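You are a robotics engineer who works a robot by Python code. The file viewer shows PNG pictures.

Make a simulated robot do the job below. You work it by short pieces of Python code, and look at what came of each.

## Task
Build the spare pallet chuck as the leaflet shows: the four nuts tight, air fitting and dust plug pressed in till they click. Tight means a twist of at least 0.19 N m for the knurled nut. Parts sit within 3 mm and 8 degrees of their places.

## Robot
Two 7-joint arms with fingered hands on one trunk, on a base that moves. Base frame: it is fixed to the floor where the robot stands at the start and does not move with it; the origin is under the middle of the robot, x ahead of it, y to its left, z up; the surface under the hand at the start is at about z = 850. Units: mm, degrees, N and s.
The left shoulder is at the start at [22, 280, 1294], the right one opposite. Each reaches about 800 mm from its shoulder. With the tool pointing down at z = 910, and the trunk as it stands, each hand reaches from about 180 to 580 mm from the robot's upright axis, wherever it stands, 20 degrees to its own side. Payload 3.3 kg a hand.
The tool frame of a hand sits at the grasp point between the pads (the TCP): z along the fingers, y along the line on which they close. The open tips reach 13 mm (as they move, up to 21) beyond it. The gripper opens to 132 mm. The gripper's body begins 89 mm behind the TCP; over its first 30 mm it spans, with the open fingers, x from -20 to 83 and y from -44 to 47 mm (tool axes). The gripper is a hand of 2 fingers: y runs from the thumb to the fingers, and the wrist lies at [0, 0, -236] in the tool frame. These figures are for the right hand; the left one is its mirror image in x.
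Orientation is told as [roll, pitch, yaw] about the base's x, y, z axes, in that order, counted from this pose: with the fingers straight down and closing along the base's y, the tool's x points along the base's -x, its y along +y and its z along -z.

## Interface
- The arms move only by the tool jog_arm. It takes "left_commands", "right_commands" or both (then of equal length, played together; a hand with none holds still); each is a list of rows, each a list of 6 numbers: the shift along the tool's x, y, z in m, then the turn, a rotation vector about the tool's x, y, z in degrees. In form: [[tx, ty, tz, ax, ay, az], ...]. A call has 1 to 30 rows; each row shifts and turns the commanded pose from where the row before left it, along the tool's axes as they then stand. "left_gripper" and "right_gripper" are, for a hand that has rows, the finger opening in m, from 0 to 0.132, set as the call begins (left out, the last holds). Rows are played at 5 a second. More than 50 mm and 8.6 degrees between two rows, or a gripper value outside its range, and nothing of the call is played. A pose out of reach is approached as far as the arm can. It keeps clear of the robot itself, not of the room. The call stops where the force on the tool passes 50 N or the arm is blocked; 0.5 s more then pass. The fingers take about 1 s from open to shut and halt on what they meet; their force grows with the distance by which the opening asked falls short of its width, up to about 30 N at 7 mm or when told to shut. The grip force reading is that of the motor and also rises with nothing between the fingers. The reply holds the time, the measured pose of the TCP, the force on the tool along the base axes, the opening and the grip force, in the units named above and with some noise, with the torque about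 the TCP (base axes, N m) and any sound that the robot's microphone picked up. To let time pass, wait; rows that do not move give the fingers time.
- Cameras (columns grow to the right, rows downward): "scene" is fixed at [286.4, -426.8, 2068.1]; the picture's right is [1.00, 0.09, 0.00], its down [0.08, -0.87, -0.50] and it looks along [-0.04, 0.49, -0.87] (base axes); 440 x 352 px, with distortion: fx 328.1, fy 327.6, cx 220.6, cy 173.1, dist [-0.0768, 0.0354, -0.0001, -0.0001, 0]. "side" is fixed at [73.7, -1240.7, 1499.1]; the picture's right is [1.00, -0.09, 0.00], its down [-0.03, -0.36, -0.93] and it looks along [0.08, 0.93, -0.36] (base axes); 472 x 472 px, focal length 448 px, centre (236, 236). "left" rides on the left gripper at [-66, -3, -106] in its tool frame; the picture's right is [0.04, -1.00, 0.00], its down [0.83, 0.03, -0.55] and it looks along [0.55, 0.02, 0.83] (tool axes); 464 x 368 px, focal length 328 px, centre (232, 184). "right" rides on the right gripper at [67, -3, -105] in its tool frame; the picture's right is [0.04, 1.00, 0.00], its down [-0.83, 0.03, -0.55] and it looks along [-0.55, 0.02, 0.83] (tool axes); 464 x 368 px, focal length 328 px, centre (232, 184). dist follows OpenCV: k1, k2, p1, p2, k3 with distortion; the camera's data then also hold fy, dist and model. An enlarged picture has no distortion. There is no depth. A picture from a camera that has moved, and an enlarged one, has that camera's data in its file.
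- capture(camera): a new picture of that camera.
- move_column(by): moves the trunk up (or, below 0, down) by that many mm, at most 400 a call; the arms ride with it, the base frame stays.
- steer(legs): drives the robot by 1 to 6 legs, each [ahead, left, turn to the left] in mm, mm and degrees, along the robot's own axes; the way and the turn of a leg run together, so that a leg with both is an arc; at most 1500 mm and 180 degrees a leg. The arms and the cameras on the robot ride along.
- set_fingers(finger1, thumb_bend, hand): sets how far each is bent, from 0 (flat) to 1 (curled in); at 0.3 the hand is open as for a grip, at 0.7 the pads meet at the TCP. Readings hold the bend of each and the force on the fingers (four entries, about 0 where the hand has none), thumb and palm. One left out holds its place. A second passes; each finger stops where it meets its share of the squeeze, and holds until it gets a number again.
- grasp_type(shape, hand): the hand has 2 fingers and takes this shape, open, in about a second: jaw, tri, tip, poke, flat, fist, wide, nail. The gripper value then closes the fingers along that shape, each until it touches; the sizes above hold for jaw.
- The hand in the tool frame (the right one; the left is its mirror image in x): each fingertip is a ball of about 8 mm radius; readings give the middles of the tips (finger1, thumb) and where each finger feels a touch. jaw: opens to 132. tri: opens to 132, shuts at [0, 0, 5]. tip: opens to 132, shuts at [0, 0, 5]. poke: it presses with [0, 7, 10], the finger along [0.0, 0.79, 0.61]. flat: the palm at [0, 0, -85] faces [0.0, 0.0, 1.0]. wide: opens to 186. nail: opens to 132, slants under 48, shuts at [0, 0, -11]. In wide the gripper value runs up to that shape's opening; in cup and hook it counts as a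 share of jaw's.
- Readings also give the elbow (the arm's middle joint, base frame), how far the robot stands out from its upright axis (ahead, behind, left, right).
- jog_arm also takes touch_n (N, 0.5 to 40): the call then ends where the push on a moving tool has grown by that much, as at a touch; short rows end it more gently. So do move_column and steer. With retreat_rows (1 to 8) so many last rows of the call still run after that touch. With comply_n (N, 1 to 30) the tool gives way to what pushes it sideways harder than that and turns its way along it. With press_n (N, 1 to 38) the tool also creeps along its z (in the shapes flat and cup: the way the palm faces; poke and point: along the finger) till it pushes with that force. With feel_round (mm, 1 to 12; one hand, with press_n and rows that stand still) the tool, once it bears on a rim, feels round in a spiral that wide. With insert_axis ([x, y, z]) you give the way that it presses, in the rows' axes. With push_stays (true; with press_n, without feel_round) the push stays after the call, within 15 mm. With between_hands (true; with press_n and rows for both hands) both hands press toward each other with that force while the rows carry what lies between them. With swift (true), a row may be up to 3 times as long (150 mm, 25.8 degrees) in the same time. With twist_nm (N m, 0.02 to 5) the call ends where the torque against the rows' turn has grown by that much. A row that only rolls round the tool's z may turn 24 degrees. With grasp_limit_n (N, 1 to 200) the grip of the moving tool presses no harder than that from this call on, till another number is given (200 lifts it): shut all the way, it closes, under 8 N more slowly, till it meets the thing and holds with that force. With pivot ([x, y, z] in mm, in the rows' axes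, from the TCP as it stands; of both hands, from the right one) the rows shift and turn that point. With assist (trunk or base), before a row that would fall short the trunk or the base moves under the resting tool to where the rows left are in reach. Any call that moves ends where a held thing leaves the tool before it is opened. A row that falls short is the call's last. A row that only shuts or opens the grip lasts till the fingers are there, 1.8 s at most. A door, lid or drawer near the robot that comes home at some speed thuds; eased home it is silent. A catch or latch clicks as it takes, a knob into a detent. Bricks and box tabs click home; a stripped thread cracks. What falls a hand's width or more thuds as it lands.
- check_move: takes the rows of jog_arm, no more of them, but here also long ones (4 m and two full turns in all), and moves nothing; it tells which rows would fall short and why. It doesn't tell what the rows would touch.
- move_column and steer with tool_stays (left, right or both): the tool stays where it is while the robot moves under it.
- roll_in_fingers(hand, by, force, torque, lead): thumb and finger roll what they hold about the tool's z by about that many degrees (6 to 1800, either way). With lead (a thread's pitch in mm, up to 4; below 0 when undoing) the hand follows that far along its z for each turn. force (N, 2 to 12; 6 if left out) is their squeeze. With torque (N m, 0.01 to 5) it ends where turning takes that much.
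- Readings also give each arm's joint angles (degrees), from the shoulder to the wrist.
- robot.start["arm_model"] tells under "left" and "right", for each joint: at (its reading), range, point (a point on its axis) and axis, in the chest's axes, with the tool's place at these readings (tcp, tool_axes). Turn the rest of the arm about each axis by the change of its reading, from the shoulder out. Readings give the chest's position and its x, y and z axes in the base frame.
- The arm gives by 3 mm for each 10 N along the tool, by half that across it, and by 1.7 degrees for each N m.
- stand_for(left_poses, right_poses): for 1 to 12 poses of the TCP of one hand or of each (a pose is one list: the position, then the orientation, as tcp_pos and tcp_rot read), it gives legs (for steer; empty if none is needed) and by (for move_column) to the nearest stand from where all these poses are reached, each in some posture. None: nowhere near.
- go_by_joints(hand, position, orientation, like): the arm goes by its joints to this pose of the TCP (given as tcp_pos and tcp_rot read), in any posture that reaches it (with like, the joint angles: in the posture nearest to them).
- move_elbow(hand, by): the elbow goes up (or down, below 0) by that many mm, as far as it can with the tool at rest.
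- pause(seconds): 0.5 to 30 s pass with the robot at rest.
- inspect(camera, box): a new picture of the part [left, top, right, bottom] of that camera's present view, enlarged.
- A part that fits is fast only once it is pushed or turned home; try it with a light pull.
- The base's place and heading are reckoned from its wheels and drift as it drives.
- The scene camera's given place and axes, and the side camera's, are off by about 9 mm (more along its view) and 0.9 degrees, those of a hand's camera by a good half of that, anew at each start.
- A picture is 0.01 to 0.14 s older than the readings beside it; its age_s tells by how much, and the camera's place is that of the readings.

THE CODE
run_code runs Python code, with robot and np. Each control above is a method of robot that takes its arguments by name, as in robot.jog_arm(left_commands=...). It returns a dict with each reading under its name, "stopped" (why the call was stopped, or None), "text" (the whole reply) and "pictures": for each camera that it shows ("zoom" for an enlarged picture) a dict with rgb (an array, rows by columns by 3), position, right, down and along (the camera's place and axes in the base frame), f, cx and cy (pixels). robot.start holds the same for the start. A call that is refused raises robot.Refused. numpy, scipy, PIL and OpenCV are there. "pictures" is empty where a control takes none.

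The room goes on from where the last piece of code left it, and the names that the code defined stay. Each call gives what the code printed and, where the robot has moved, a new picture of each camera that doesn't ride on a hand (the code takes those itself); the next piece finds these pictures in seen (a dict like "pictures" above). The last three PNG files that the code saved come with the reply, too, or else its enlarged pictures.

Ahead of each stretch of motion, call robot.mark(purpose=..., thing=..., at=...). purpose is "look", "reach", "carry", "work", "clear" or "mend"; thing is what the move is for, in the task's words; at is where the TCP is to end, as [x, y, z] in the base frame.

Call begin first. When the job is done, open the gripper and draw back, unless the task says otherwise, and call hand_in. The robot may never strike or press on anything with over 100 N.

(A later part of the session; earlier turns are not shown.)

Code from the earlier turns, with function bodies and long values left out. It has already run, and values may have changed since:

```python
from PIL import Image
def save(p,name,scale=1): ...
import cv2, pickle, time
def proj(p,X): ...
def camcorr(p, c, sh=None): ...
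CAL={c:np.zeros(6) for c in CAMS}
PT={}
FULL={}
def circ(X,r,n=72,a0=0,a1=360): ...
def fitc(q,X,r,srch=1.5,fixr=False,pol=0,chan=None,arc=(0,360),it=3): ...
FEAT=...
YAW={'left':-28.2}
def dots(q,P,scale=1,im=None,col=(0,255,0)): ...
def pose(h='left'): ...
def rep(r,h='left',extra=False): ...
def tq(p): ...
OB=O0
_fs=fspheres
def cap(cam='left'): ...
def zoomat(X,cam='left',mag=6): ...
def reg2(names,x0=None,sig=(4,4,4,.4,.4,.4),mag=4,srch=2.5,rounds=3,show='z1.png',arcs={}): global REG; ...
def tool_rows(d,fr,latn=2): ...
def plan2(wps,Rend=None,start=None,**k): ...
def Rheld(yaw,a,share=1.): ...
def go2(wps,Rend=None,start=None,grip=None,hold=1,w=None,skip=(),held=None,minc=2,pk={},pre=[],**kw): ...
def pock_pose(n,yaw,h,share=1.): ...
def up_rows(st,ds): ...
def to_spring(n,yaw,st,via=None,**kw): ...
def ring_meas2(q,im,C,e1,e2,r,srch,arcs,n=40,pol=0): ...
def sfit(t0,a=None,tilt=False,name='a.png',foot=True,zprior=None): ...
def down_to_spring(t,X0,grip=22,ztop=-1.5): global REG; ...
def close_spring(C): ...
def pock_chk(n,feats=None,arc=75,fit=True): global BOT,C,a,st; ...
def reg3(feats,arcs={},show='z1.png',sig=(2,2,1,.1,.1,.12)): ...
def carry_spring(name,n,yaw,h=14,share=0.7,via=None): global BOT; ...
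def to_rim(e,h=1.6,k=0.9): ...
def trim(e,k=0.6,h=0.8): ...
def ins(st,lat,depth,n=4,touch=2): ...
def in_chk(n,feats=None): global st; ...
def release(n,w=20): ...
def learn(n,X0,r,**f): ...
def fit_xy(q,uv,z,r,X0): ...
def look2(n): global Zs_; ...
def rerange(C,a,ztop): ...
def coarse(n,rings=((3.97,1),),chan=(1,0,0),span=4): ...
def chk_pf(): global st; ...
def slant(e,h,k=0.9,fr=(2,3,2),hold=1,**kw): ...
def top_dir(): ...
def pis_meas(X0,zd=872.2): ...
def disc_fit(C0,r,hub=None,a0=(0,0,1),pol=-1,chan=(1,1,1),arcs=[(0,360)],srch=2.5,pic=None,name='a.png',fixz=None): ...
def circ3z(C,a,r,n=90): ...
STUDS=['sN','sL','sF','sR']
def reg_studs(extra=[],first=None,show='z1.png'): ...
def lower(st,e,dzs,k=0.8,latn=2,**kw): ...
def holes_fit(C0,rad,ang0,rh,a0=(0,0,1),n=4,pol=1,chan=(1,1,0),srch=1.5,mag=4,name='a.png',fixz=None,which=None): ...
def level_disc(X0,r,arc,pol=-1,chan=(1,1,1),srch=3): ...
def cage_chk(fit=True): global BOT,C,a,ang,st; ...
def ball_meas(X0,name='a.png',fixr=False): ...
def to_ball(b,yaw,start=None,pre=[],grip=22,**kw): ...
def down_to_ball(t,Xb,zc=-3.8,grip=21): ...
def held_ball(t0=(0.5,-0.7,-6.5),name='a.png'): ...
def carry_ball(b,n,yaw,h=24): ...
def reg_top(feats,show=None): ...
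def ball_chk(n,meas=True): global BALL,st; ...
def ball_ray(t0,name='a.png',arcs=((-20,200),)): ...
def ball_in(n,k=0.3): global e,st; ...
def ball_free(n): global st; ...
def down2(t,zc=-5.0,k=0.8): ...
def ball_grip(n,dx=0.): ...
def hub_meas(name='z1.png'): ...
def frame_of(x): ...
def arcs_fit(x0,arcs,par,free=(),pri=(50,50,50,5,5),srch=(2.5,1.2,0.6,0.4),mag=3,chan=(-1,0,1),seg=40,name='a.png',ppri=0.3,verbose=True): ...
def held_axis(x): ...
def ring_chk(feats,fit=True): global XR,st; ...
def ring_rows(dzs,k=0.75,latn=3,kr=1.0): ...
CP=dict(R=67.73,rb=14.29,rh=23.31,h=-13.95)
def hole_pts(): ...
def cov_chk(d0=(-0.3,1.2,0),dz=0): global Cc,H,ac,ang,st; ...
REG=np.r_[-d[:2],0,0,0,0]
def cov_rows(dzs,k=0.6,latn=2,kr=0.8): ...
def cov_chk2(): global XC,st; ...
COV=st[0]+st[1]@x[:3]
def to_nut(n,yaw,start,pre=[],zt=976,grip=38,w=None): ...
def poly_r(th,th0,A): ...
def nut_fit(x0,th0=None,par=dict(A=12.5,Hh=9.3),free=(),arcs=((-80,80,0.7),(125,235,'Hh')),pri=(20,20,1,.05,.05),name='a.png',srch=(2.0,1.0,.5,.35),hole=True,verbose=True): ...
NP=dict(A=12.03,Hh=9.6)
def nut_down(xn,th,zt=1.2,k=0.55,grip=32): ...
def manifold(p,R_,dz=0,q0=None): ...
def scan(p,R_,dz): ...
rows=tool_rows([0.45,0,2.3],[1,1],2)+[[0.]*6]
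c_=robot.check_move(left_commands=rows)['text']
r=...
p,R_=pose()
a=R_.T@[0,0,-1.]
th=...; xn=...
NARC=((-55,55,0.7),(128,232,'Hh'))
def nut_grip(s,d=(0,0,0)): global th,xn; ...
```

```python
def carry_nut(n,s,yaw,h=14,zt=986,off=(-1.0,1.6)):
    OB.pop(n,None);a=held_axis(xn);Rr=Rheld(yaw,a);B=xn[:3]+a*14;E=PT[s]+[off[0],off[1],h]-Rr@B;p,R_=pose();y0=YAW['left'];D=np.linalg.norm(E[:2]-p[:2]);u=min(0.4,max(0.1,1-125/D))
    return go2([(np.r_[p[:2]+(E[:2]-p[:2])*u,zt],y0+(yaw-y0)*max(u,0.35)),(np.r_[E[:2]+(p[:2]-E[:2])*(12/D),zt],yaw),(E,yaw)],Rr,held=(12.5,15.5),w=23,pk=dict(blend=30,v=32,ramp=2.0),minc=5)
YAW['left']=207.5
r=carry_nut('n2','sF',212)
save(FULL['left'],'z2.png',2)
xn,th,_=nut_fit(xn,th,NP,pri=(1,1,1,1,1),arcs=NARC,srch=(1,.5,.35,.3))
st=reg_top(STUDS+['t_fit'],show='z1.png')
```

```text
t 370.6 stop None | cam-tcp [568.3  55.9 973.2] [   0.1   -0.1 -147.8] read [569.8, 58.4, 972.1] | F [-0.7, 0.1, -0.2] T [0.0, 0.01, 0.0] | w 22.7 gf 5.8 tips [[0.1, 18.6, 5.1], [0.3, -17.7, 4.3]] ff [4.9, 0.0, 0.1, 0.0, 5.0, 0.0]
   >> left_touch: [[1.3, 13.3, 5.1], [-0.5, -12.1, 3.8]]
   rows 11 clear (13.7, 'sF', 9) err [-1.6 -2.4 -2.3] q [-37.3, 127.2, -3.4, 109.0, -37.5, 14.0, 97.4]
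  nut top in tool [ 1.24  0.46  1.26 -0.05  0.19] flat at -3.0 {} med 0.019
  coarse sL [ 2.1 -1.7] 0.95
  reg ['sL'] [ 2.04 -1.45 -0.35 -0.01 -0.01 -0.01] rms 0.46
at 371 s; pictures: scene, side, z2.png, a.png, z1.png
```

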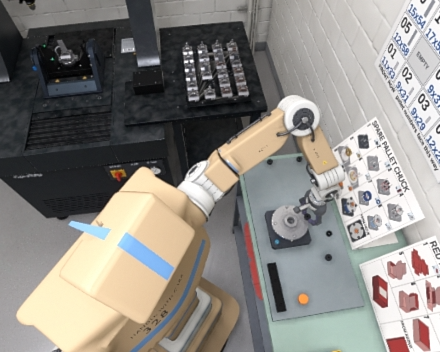

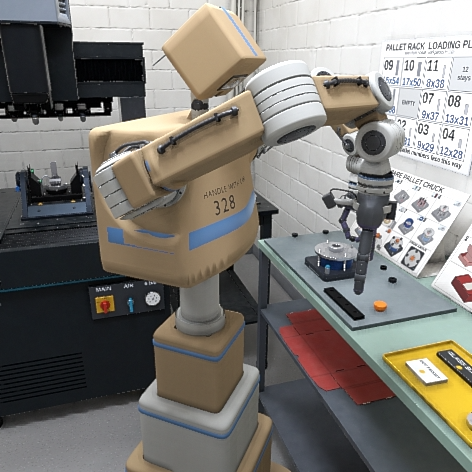

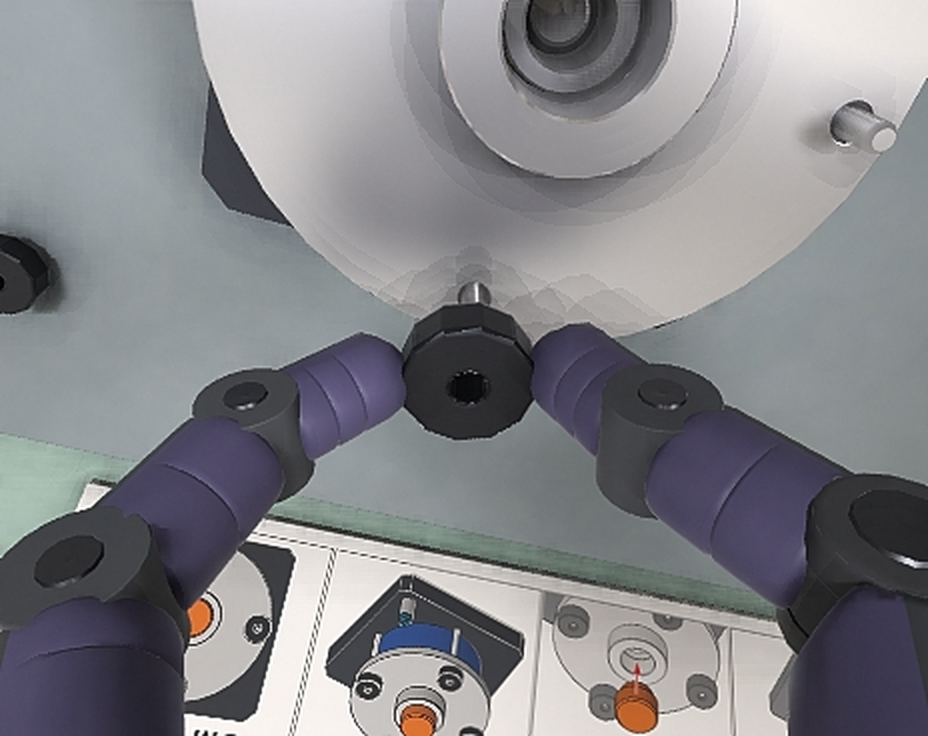

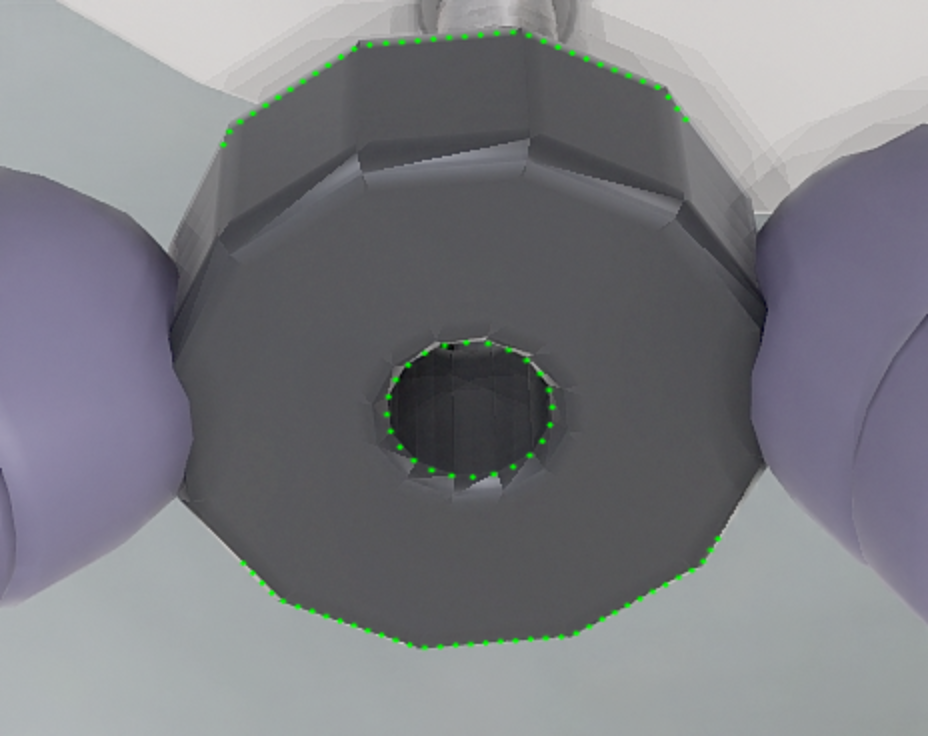

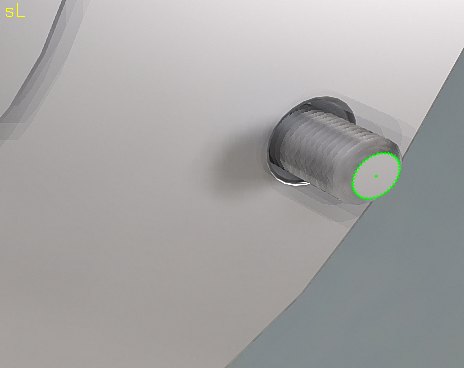

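```python
def seen_t(X,w,ball=None):
    q=tq(FULL['left']);u,v=proj(q,X);o=q['position']
    if not(6<u<458 and 6<v<362): return False
    S=_fs(w);S=np.vstack([S,ball]) if ball is not None else S;d_=X-o;L=np.linalg.norm(d_);d_=d_/L;t_=np.clip((S[:,:3]-o)@d_,0,L)
    return (np.linalg.norm(o+t_[:,None]*d_-S[:,:3],axis=1)-S[:,3]).min()>2.5
def runs(an,ok,mn=14):
    out=[];i=0
    while i<len(an):
        if ok[i]:
            j=i
            while j+1<len(an) and ok[j+1]: j+=1
            if an[j]-an[i]>=mn: out.append((an[i],an[j]))
            i=j
        i+=1
    return out
def cov_reg(w=23,ball=(0.5,0,7,14),name='z2.png',x0=None):
    global st
    p,R_=pose();a=R_.T@[0,0,-1.];C=R_.T@(COV+(np.array([-1.3,1.6,0.4]) if x0 is None else x0)-p);x=np.r_[C,np.degrees(a[:2])];Rp=frame_of(x);o=tq(FULL['left'])['position'];an=np.arange(-180,181,3.);arcs=[]
    for key,dep,pol,sg in (('R',0.4,-1,1),('rh','h',-1,1),('rb','h',1,-1)):
        ok=[]
        for t_ in np.radians(an):
            n=Rp@[np.cos(t_),np.sin(t_),0];X=C+n*CP[key]+Rp[:,2]*(CP[dep] if isinstance(dep,str) else dep)
            ok.append(seen_t(X,w,np.array([ball]) if ball else None) and sg*n@(o-X)<-3)
        arcs+=[(key,dep,a_,b_,pol) for a_,b_ in runs(an,ok)]
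    x,_=arcs_fit(x,arcs,CP,pri=(3,3,2,.03,.03),chan=(1,1,1),srch=(3,1.5,.8,.5,.4),name=name,seg=45)
    st=(COV-R_@x[:3],R_);print('  arcs',[(A[0],A[2],A[3]) for A in arcs],'corr',(st[0]-p).round(2));return st
def nut_chk(s,fit=True):
    global xn,th,st,REG
    if fit: xn,th,_=nut_fit(xn,th,NP,pri=(1,1,1,1,1),arcs=NARC,srch=(1,.5,.35,.3))
    p,R_=pose();cov_reg();c0=st[0]-p;stc=st
    e=st[0]+st[1]@(xn[:3]+held_axis(xn)*14)-PT[s];print('  nut bottom - stud top (by cover)',e.round(2))
    fs=[k for k in STUDS+['t_fit'] if k!=s and 'on_'+k not in OB and seen_t(st[1].T@(PT[k]-st[0]),23)]
    if fs:
        s2=reg2(fs,x0=np.r_[c0,0,0,0],sig=(9,9,9,.03,.03,.06),srch=1.0,show='z1.png') if len(fs)>1 else None
        if s2 is None:
            q=camcorr(zoomat(PT[fs[0]],'left',5),CAL['left'],np.r_[c0,0,0,0]);f_=dict(FEAT[fs[0]]);X,r_,e_=fitc(q,PT[fs[0]],f_.pop('r'),**f_);print('  check',fs[0],(X-PT[fs[0]]).round(2),round(e_,3))
        else: print('  by studs',(s2[0]+s2[1]@(xn[:3]+held_axis(xn)*14)-PT[s]).round(2))
    st=stc;return e
e=nut_chk('sF',False)
```

```text
fit [-51.74 -21.04  38.23  -0.32  -0.14] {} med 0.063 n 191
  arcs [('R', np.float64(-75.0), np.float64(-18.0)), ('R', np.float64(33.0), np.float64(93.0)), ('rh', np.float64(-96.0), np.float64(90.0)), ('rb', np.float64(84.0), np.float64(105.0))] corr [ 1.66 -1.37 -0.65]
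  nut bottom - stud top (by cover) [-0.79 -2.26 11.05]
  check sL [-0.39 -0.08  0.  ] 0.01
at 371 s; pictures: z2.png
```

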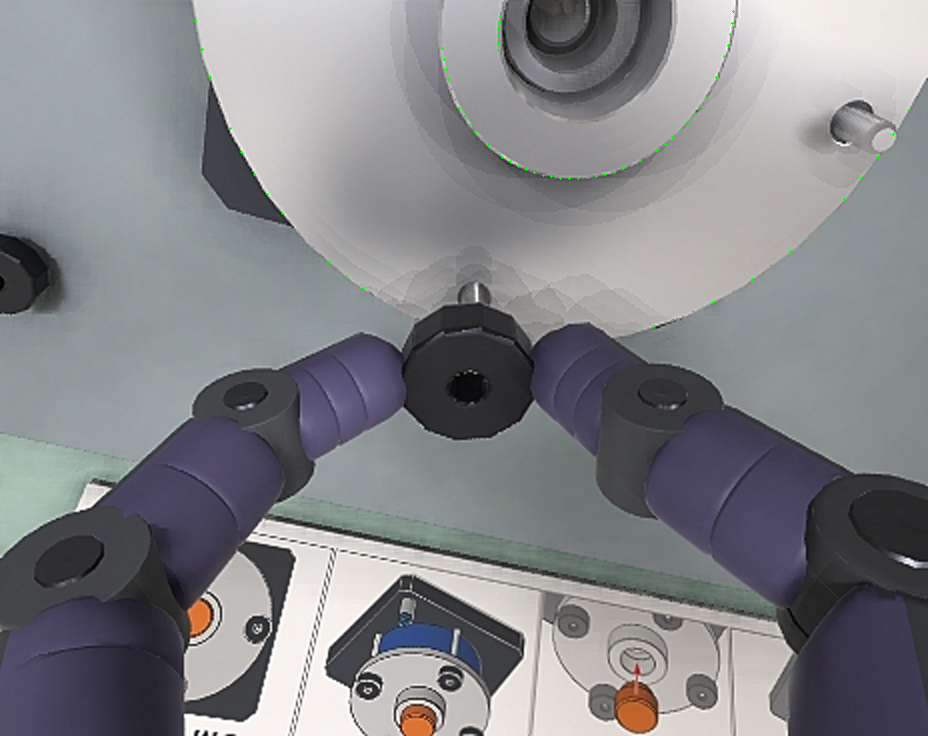

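```python
z=zoomat(PT['sF']-[0,0,11],'left',6);q=camcorr(z,CAL['left'],np.r_[st[0]-pose()[0]+[0.25,0.05,0],0,0,0])
Image.fromarray(cv2.resize(dots(q,np.vstack([circ(PT['sF']-[0,0,11.9],3,36),circ(PT['sF']-[0,0,6],3,36)])),None,fx=2,fy=2)).save('z3.png')
e=e+[0.25,0.05,0]
r=slant(e,2.2,0.55,fr=(2,3,2))
e=nut_chk('sF')
cap('side');z=zoomat(PT['sF'],'side',6);I=np.asarray(z['rgb'])[156:316,156:316];Image.fromarray(cv2.resize(I,None,fx=5,fy=5,interpolation=cv2.INTER_CUBIC)).save('z1.png')
Image.open('z3.png').save('a.png')
```

```text
t 371.5 stop None | cam-tcp [569.4  59.9 967.4] [   0.2   -0.2 -147.8] read [570.1, 62.1, 964.8] | F [-0.2, 0.5, -0.4] T [-0.01, 0.02, -0.02] | w 22.7 gf 6.1 tips [[0.1, 18.6, 5.1], [0.3, -17.7, 4.3]] ff [4.9, 0.0, 0.0, 0.0, 5.0, 0.1]
   >> left_touch: [[0.5, 12.2, 4.2], [-0.2, -12.1, 4.4]]
  nut top in tool [ 1.28  0.45  1.28 -0.09  0.26] flat at -3.0 {} med 0.021
  fit [-53.84 -18.83  31.69  -0.38  -0.37] {} med 0.081 n 180
  arcs [('R', np.float64(-72.0), np.float64(-18.0)), ('R', np.float64(33.0), np.float64(90.0)), ('rh', np.float64(-90.0), np.float64(93.0))] corr [ 1.16 -2.29 -1.55]
  nut bottom - stud top (by cover) [-0.16  0.73  4.4 ]
  check sL [-0.38 -0.09  0.  ] 0.012
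at 372 s; pictures: scene, side, z2.png, z1.png, a.png
```

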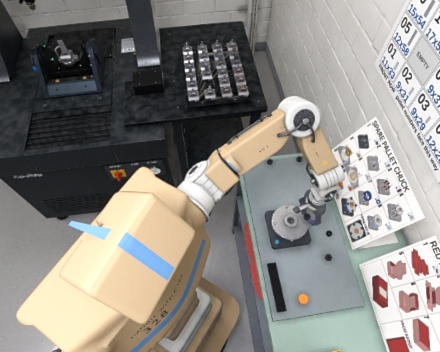

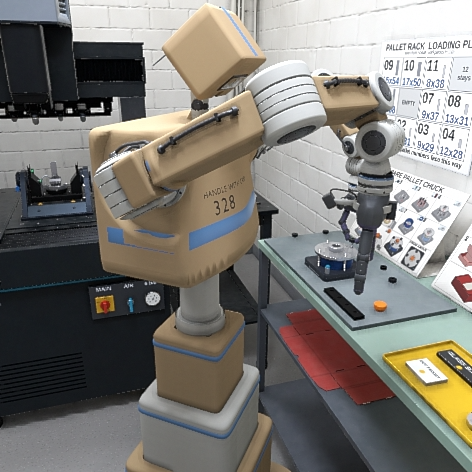

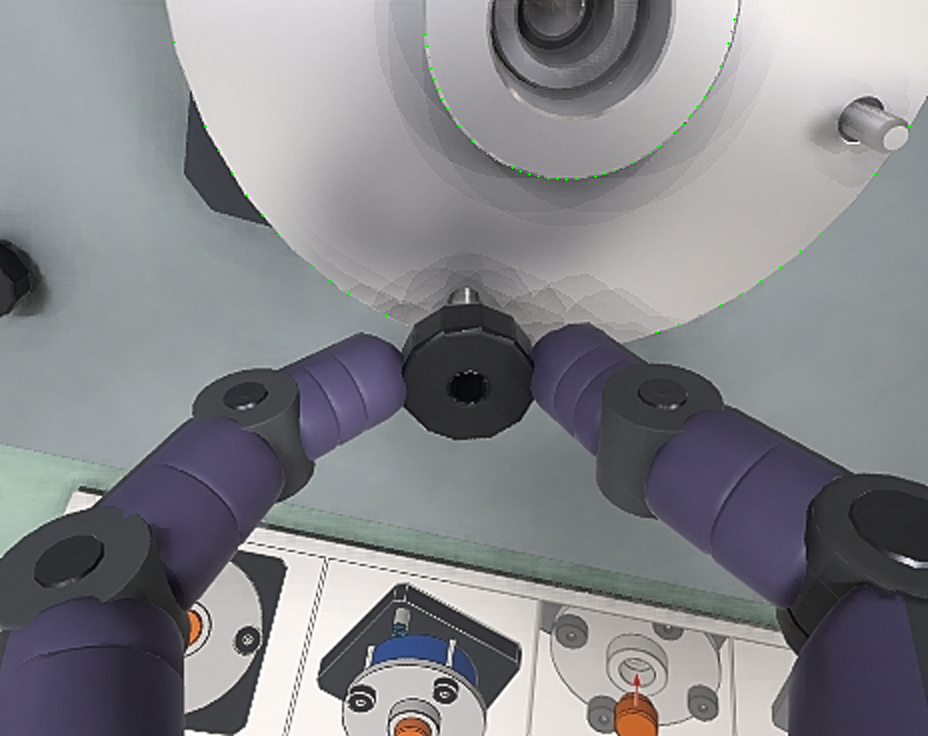

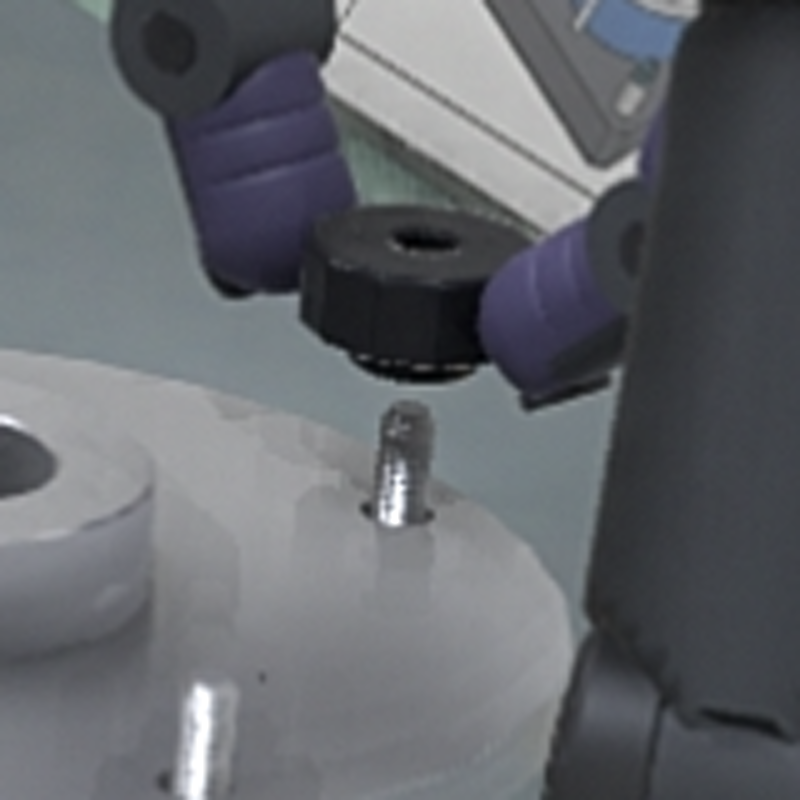

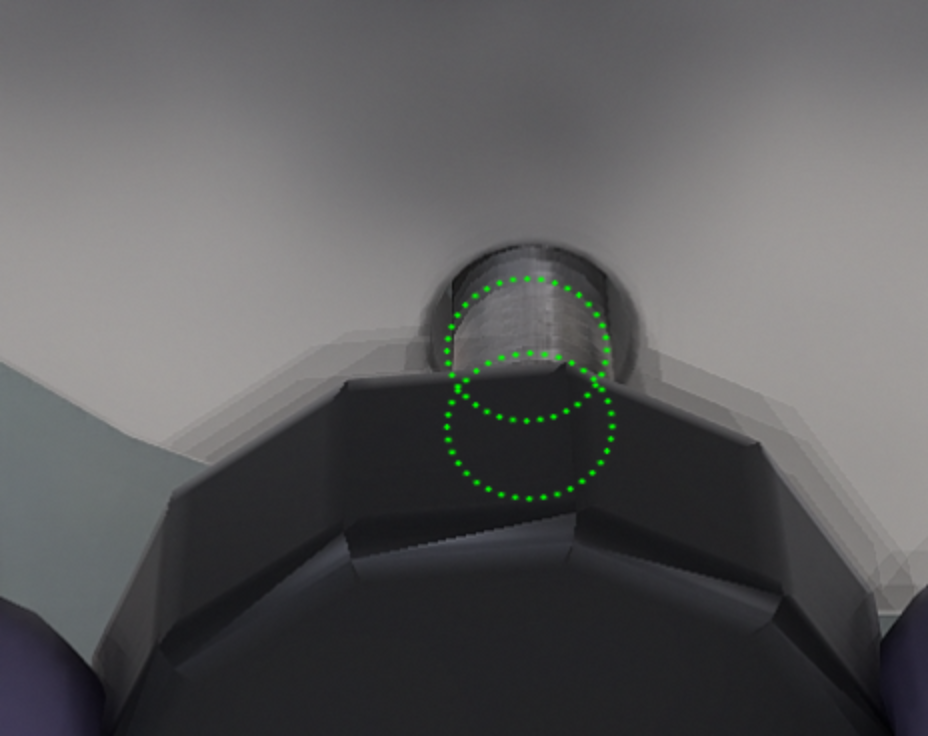

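```python
e=e+[0.25,0.05,0]
r=lower(st,e,[1.5,1.3,1.0,0.8,0.8,0.8,0.8,0.8,0.8,0],k=0.35,latn=2,touch_n=2.5)
e=nut_chk('sF')
cap('side');z=zoomat(PT['sF'],'side',6);I=np.asarray(z['rgb'])[156:316,156:316];Image.fromarray(cv2.resize(I,None,fx=5,fy=5,interpolation=cv2.INTER_CUBIC)).save('z1.png')
```

```text
t 373.7 stop None | cam-tcp [569.9  60.  959.8] [   0.2   -0.2 -147.8] read [571.4, 62.6, 957.1] | F [0.6, -0.1, -0.5] T [0.0, 0.01, 0.02] | w 22.7 gf 6.0 tips [[0.1, 18.6, 5.1], [0.3, -17.7, 4.3]] ff [5.0, 0.0, 0.0, 0.1, 5.0, 0.0]
   >> left_touch: [[0.1, 13.2, 5.3], [-0.2, -12.5, 3.9]]
  nut top in tool [ 1.36  0.45  1.3  -1.4   0.36] flat at -3.0 {} med 0.020
  fit [-54.69 -18.82  24.43  -0.33  -0.25] {} med 0.083 n 158
  arcs [('R', np.float64(-66.0), np.float64(-21.0)), ('R', np.float64(39.0), np.float64(90.0)), ('rh', np.float64(-90.0), np.float64(96.0))] corr [ 1.32 -1.89 -1.13]
  nut bottom - stud top (by cover) [ 0.33  1.06 -2.8 ]
at 374 s; pictures: scene, side, a.png, z2.png, z1.png
```

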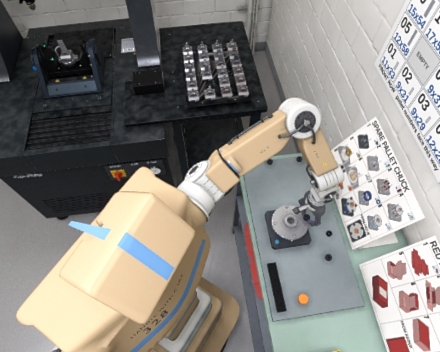

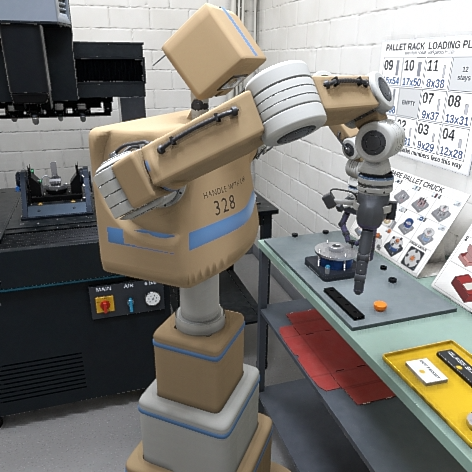

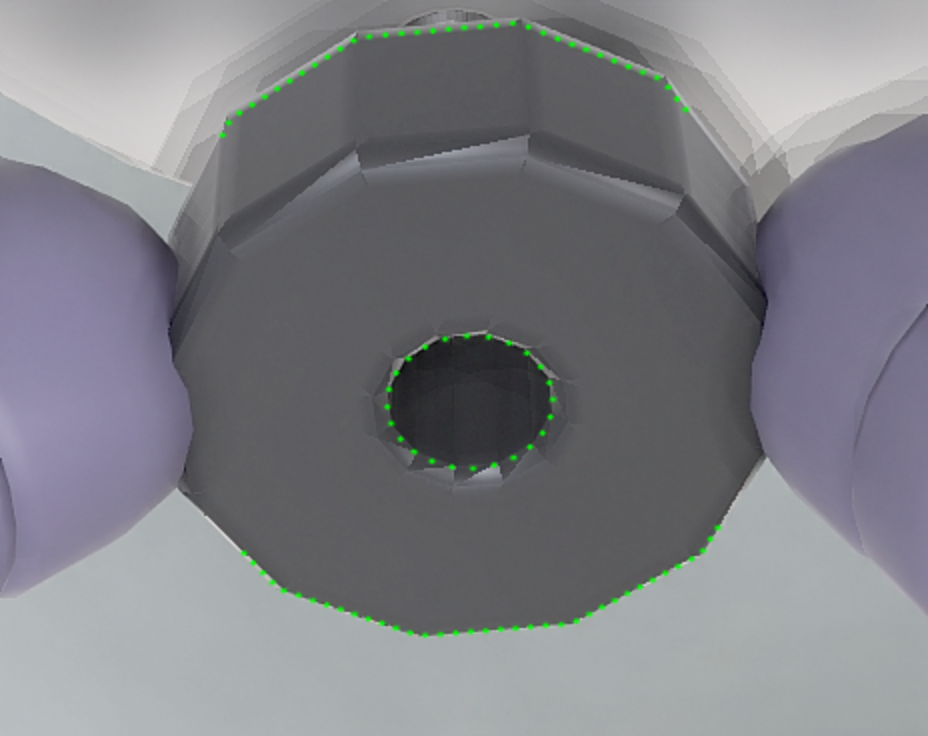

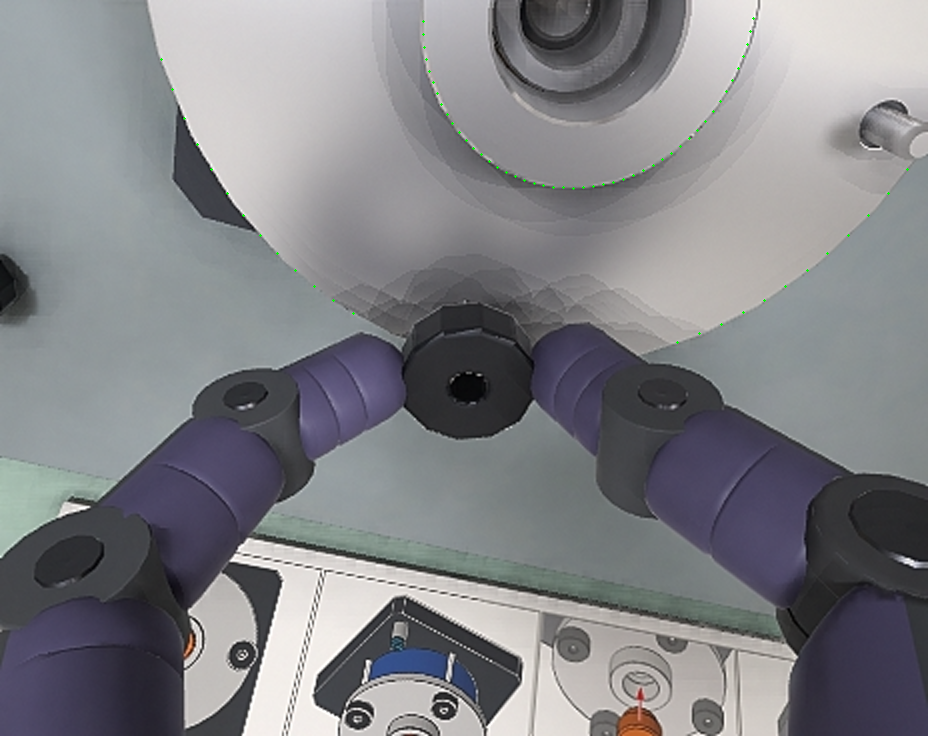

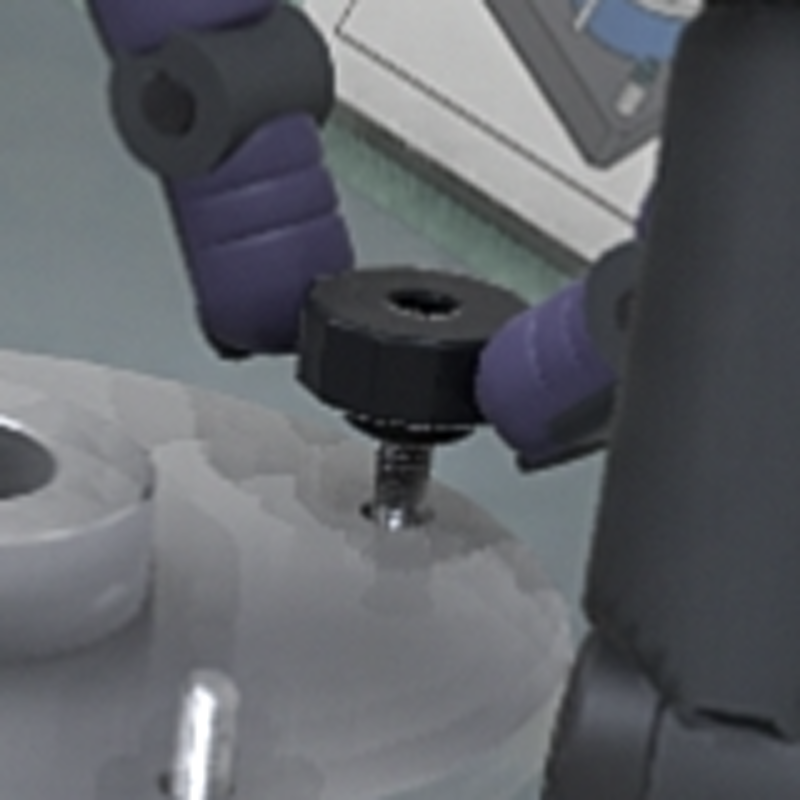

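```python
e=e+[0.25,0.05,0]
r=lower(st,e,[0.4,0.6,0.8,0.9,0.9,0.9,0.9,0.9,0],k=0.55,latn=2,touch_n=2.5)
e=nut_chk('sF')
cap('side');z=zoomat(PT['sF'],'side',6);I=np.asarray(z['rgb'])[156:316,156:316];Image.fromarray(cv2.resize(I,None,fx=5,fy=5,interpolation=cv2.INTER_CUBIC)).save('z1.png')
```

```text
t 376.2 stop stopped in row 9 (left hand): the force on the tool changed by as much as was asked; the commanded pose now lies on the row's line, as far along as the tool got | cam-tcp [569.7  58.2 954.7] [   0.1   -0.1 -147.7] read [570.7, 60.4, 951.9] | F [0.5, -0.1, 0.3] T [-0.02, -0.04, 0.0] | w 22.4 gf 3.3 tips [[0.1, 18.6, 5.1], [0.3, -17.7, 4.3]] ff [2.7, 0.0, 0.0, 0.0, 2.9, 0.0]
   >> left_touch: [[2.0, 14.0, 5.5], [0.3, -10.9, 4.1]]
   >> stopped in row 9 (left hand): the force on the tool changed by as much as was asked; the commanded pose now lies on the row's line, as far along as the tool got
  nut top in tool [ 1.98  0.47  1.22 -0.21  0.25] flat at -3.1 {} med 0.021
  fit [-53.12 -19.25  18.82   0.1   -0.12] {} med 0.079 n 156
  arcs [('R', np.float64(-63.0), np.float64(-24.0)), ('R', np.float64(42.0), np.float64(93.0)), ('rh', np.float64(-93.0), np.float64(96.0)), ('rb', np.float64(84.0), np.float64(102.0))] corr [ 0.37 -1.41 -1.57]
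  nut bottom - stud top (by cover) [-0.    0.36 -8.32]
at 376 s; pictures: scene, side, a.png, z2.png, z1.png
```

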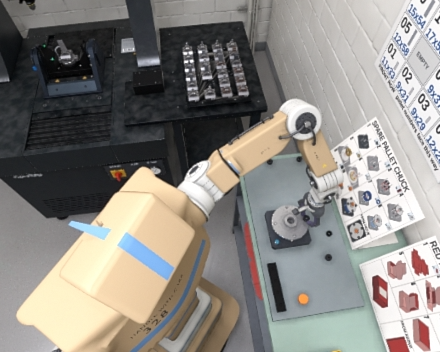

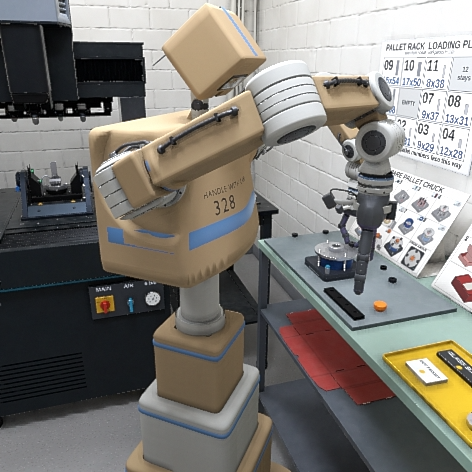

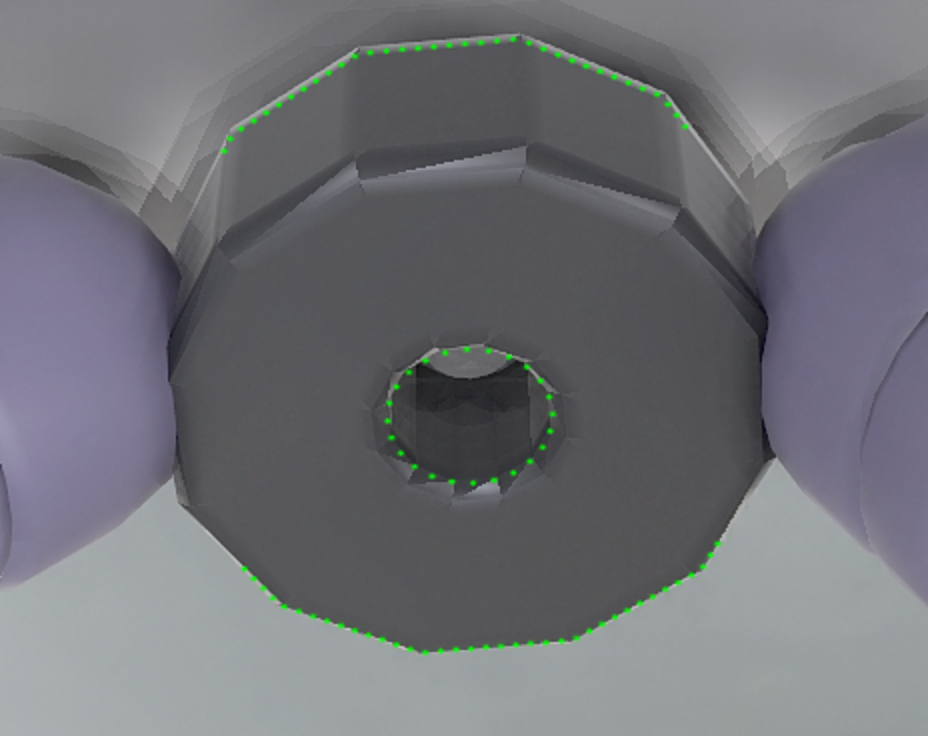

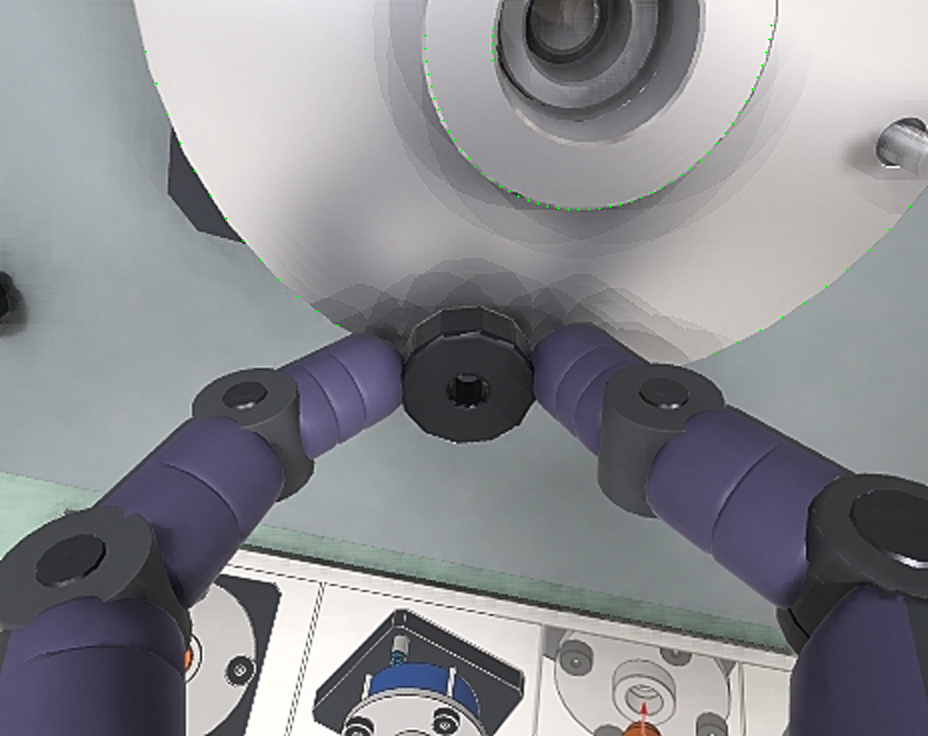

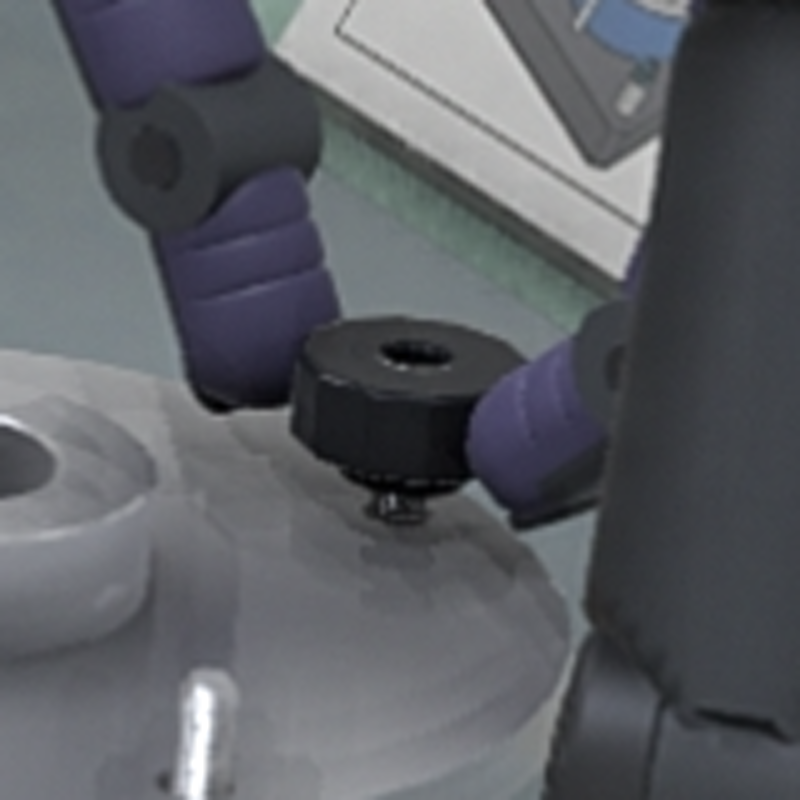

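```python
robot.mark(purpose='work',thing='knurled nut',at=[float(PT['sF'][0]),float(PT['sF'][1]),949.5])
r=rep(robot.jog_arm(left_commands=tool_rows([0.9,0.4,0.3],[1,1],2)+[[0.]*6],left_gripper=0.028,grasp_limit_n=200))
xn,th,_=nut_fit(xn+[-1,-0.5,0,0,0],th,NP,pri=(3,3,2,.3,.3),arcs=NARC,srch=(2,1,.5,.35,.3))
e=nut_chk('sF',False)
```

```text
t 377.6 stop None | cam-tcp [570.8  58.7 952.1] [   0.3   -0.1 -147.8] read [571.5, 61.8, 949.9] | F [0.8, 0.3, -0.1] T [-0.03, 0.02, 0.01] | w 28.2 gf 0.0 tips [[0.4, 21.8, 4.6], [0.1, -22.2, 5.3]] ff [0.1, 0.1, 0.0, 0.0, 0.0, 0.1]
  nut top in tool [ 0.72  0.22  0.48 -0.2   0.24] flat at -3.0 {} med 0.021
  fit [-54.46 -19.45  17.8   -0.3   -0.27] {} med 0.079 n 144
  arcs [('R', np.float64(-60.0), np.float64(-24.0)), ('R', np.float64(42.0), np.float64(93.0)), ('rh', np.float64(-90.0), np.float64(96.0))] corr [ 0.57 -1.38  0.05]
  nut bottom - stud top (by cover) [ 0.05  0.4  -8.58]
at 378 s; pictures: scene, side, a.png, z2.png
```

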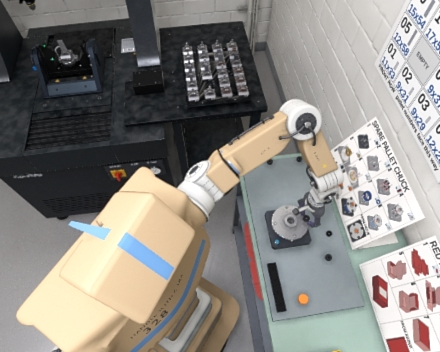

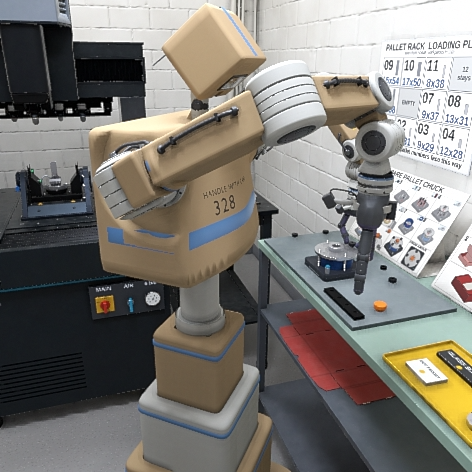

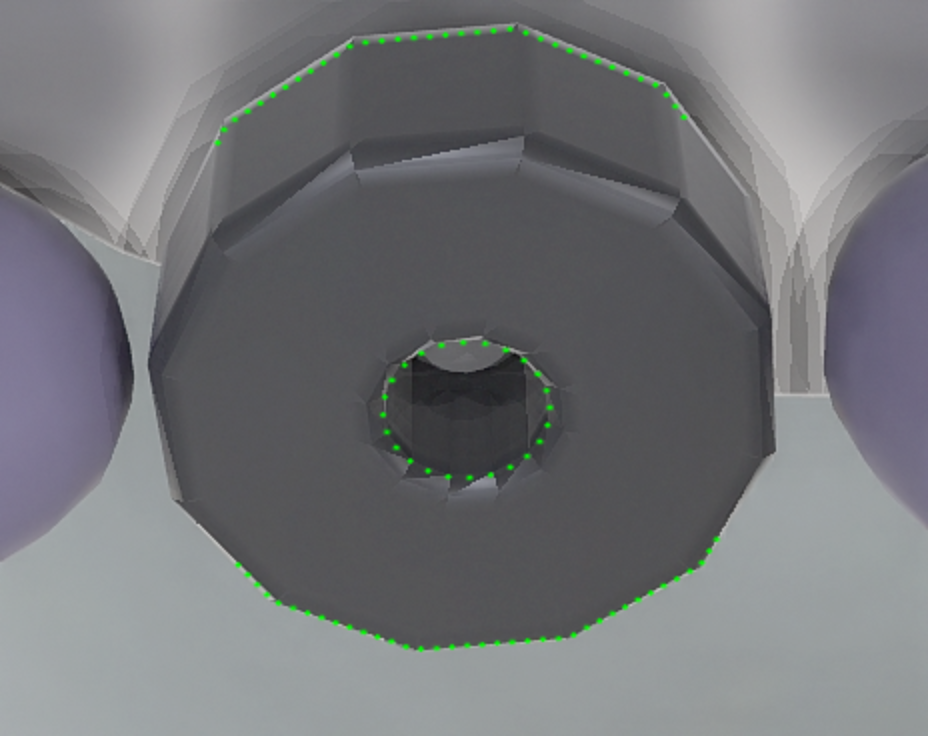

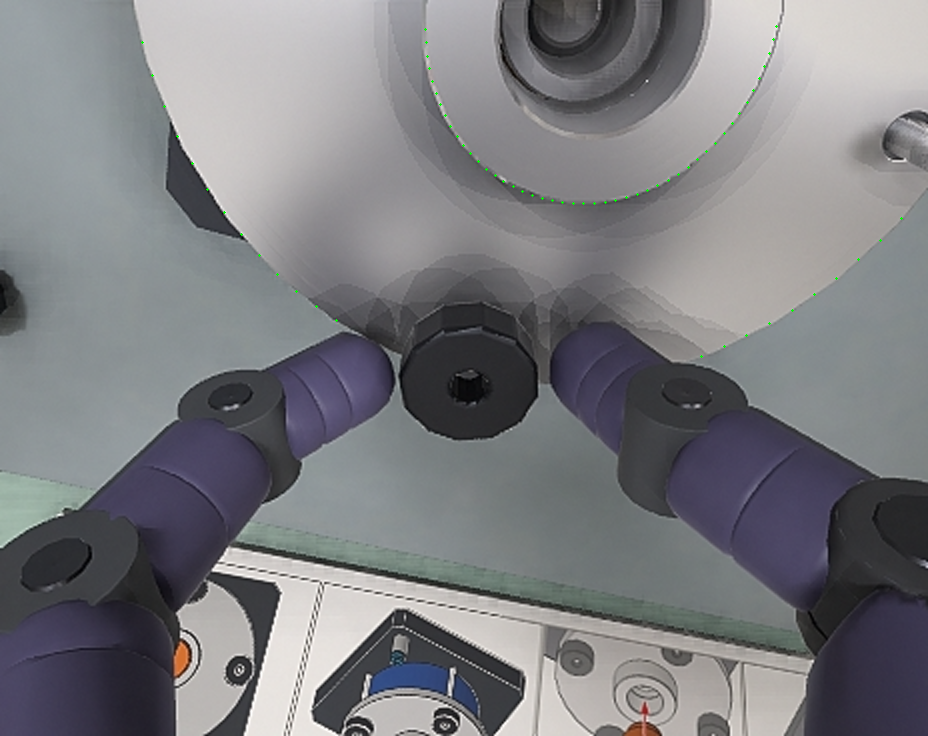

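```python
r=rep(robot.roll_in_fingers(hand='left',by=360,lead=1.0,torque=0.1))
print(r['left_joint angles'])
xn,th,_=nut_fit(xn,None,NP,pri=(3,3,2,.3,.3),arcs=NARC,srch=(2,1,.5,.35,.3))
e=nut_chk('sF',False)
```

```text
t 406.0 stop None | cam-tcp [571.6  58.9 951.5] [ 0.1  0.4 32.2] read [571.1, 60.4, 948.4] | F [0.4, -0.4, 0.5] T [0.0, 0.0, -0.01] | w 30.5 gf 0.0 tips [[-0.9, 24.5, 4.6], [0.2, -24.0, 5.5]] ff [0.0, 0.1, 0.0, 0.0, 0.0, 0.0]
   >> left_mean force: [-0.26, -0.28, 0.15]
   >> fingers rolled: 360.0
   >> strokes: 5
[-43.1, 130.7, -6.5, 107.1, -28.6, 13.6, -80.7]
  nut top in tool [ 0.18 -0.25  0.75 -0.23  0.24] flat at -9.0 {} med 0.018
  fit [54.68 19.58 17.54 -0.37  0.03] {} med 0.048 n 230
  arcs [('R', np.float64(-78.0), np.float64(48.0)), ('R', np.float64(114.0), np.float64(129.0)), ('rh', np.float64(-87.0), np.float64(93.0)), ('rb', np.float64(-180.0), np.float64(-90.0)), ('rb', np.float64(108.0), np.float64(180.0))] corr [ 0.14 -1.61 -0.02]
  nut bottom - stud top (by cover) [-0.39  0.   -9.45]
  reg ['sN', 'sR'] [-0.18 -1.79 -0.15 -0.   -0.   -0.01] rms 0.21
  by studs [-0.71 -0.16 -9.58]
at 406 s; pictures: scene, side, a.png, z2.png, z1.png
```

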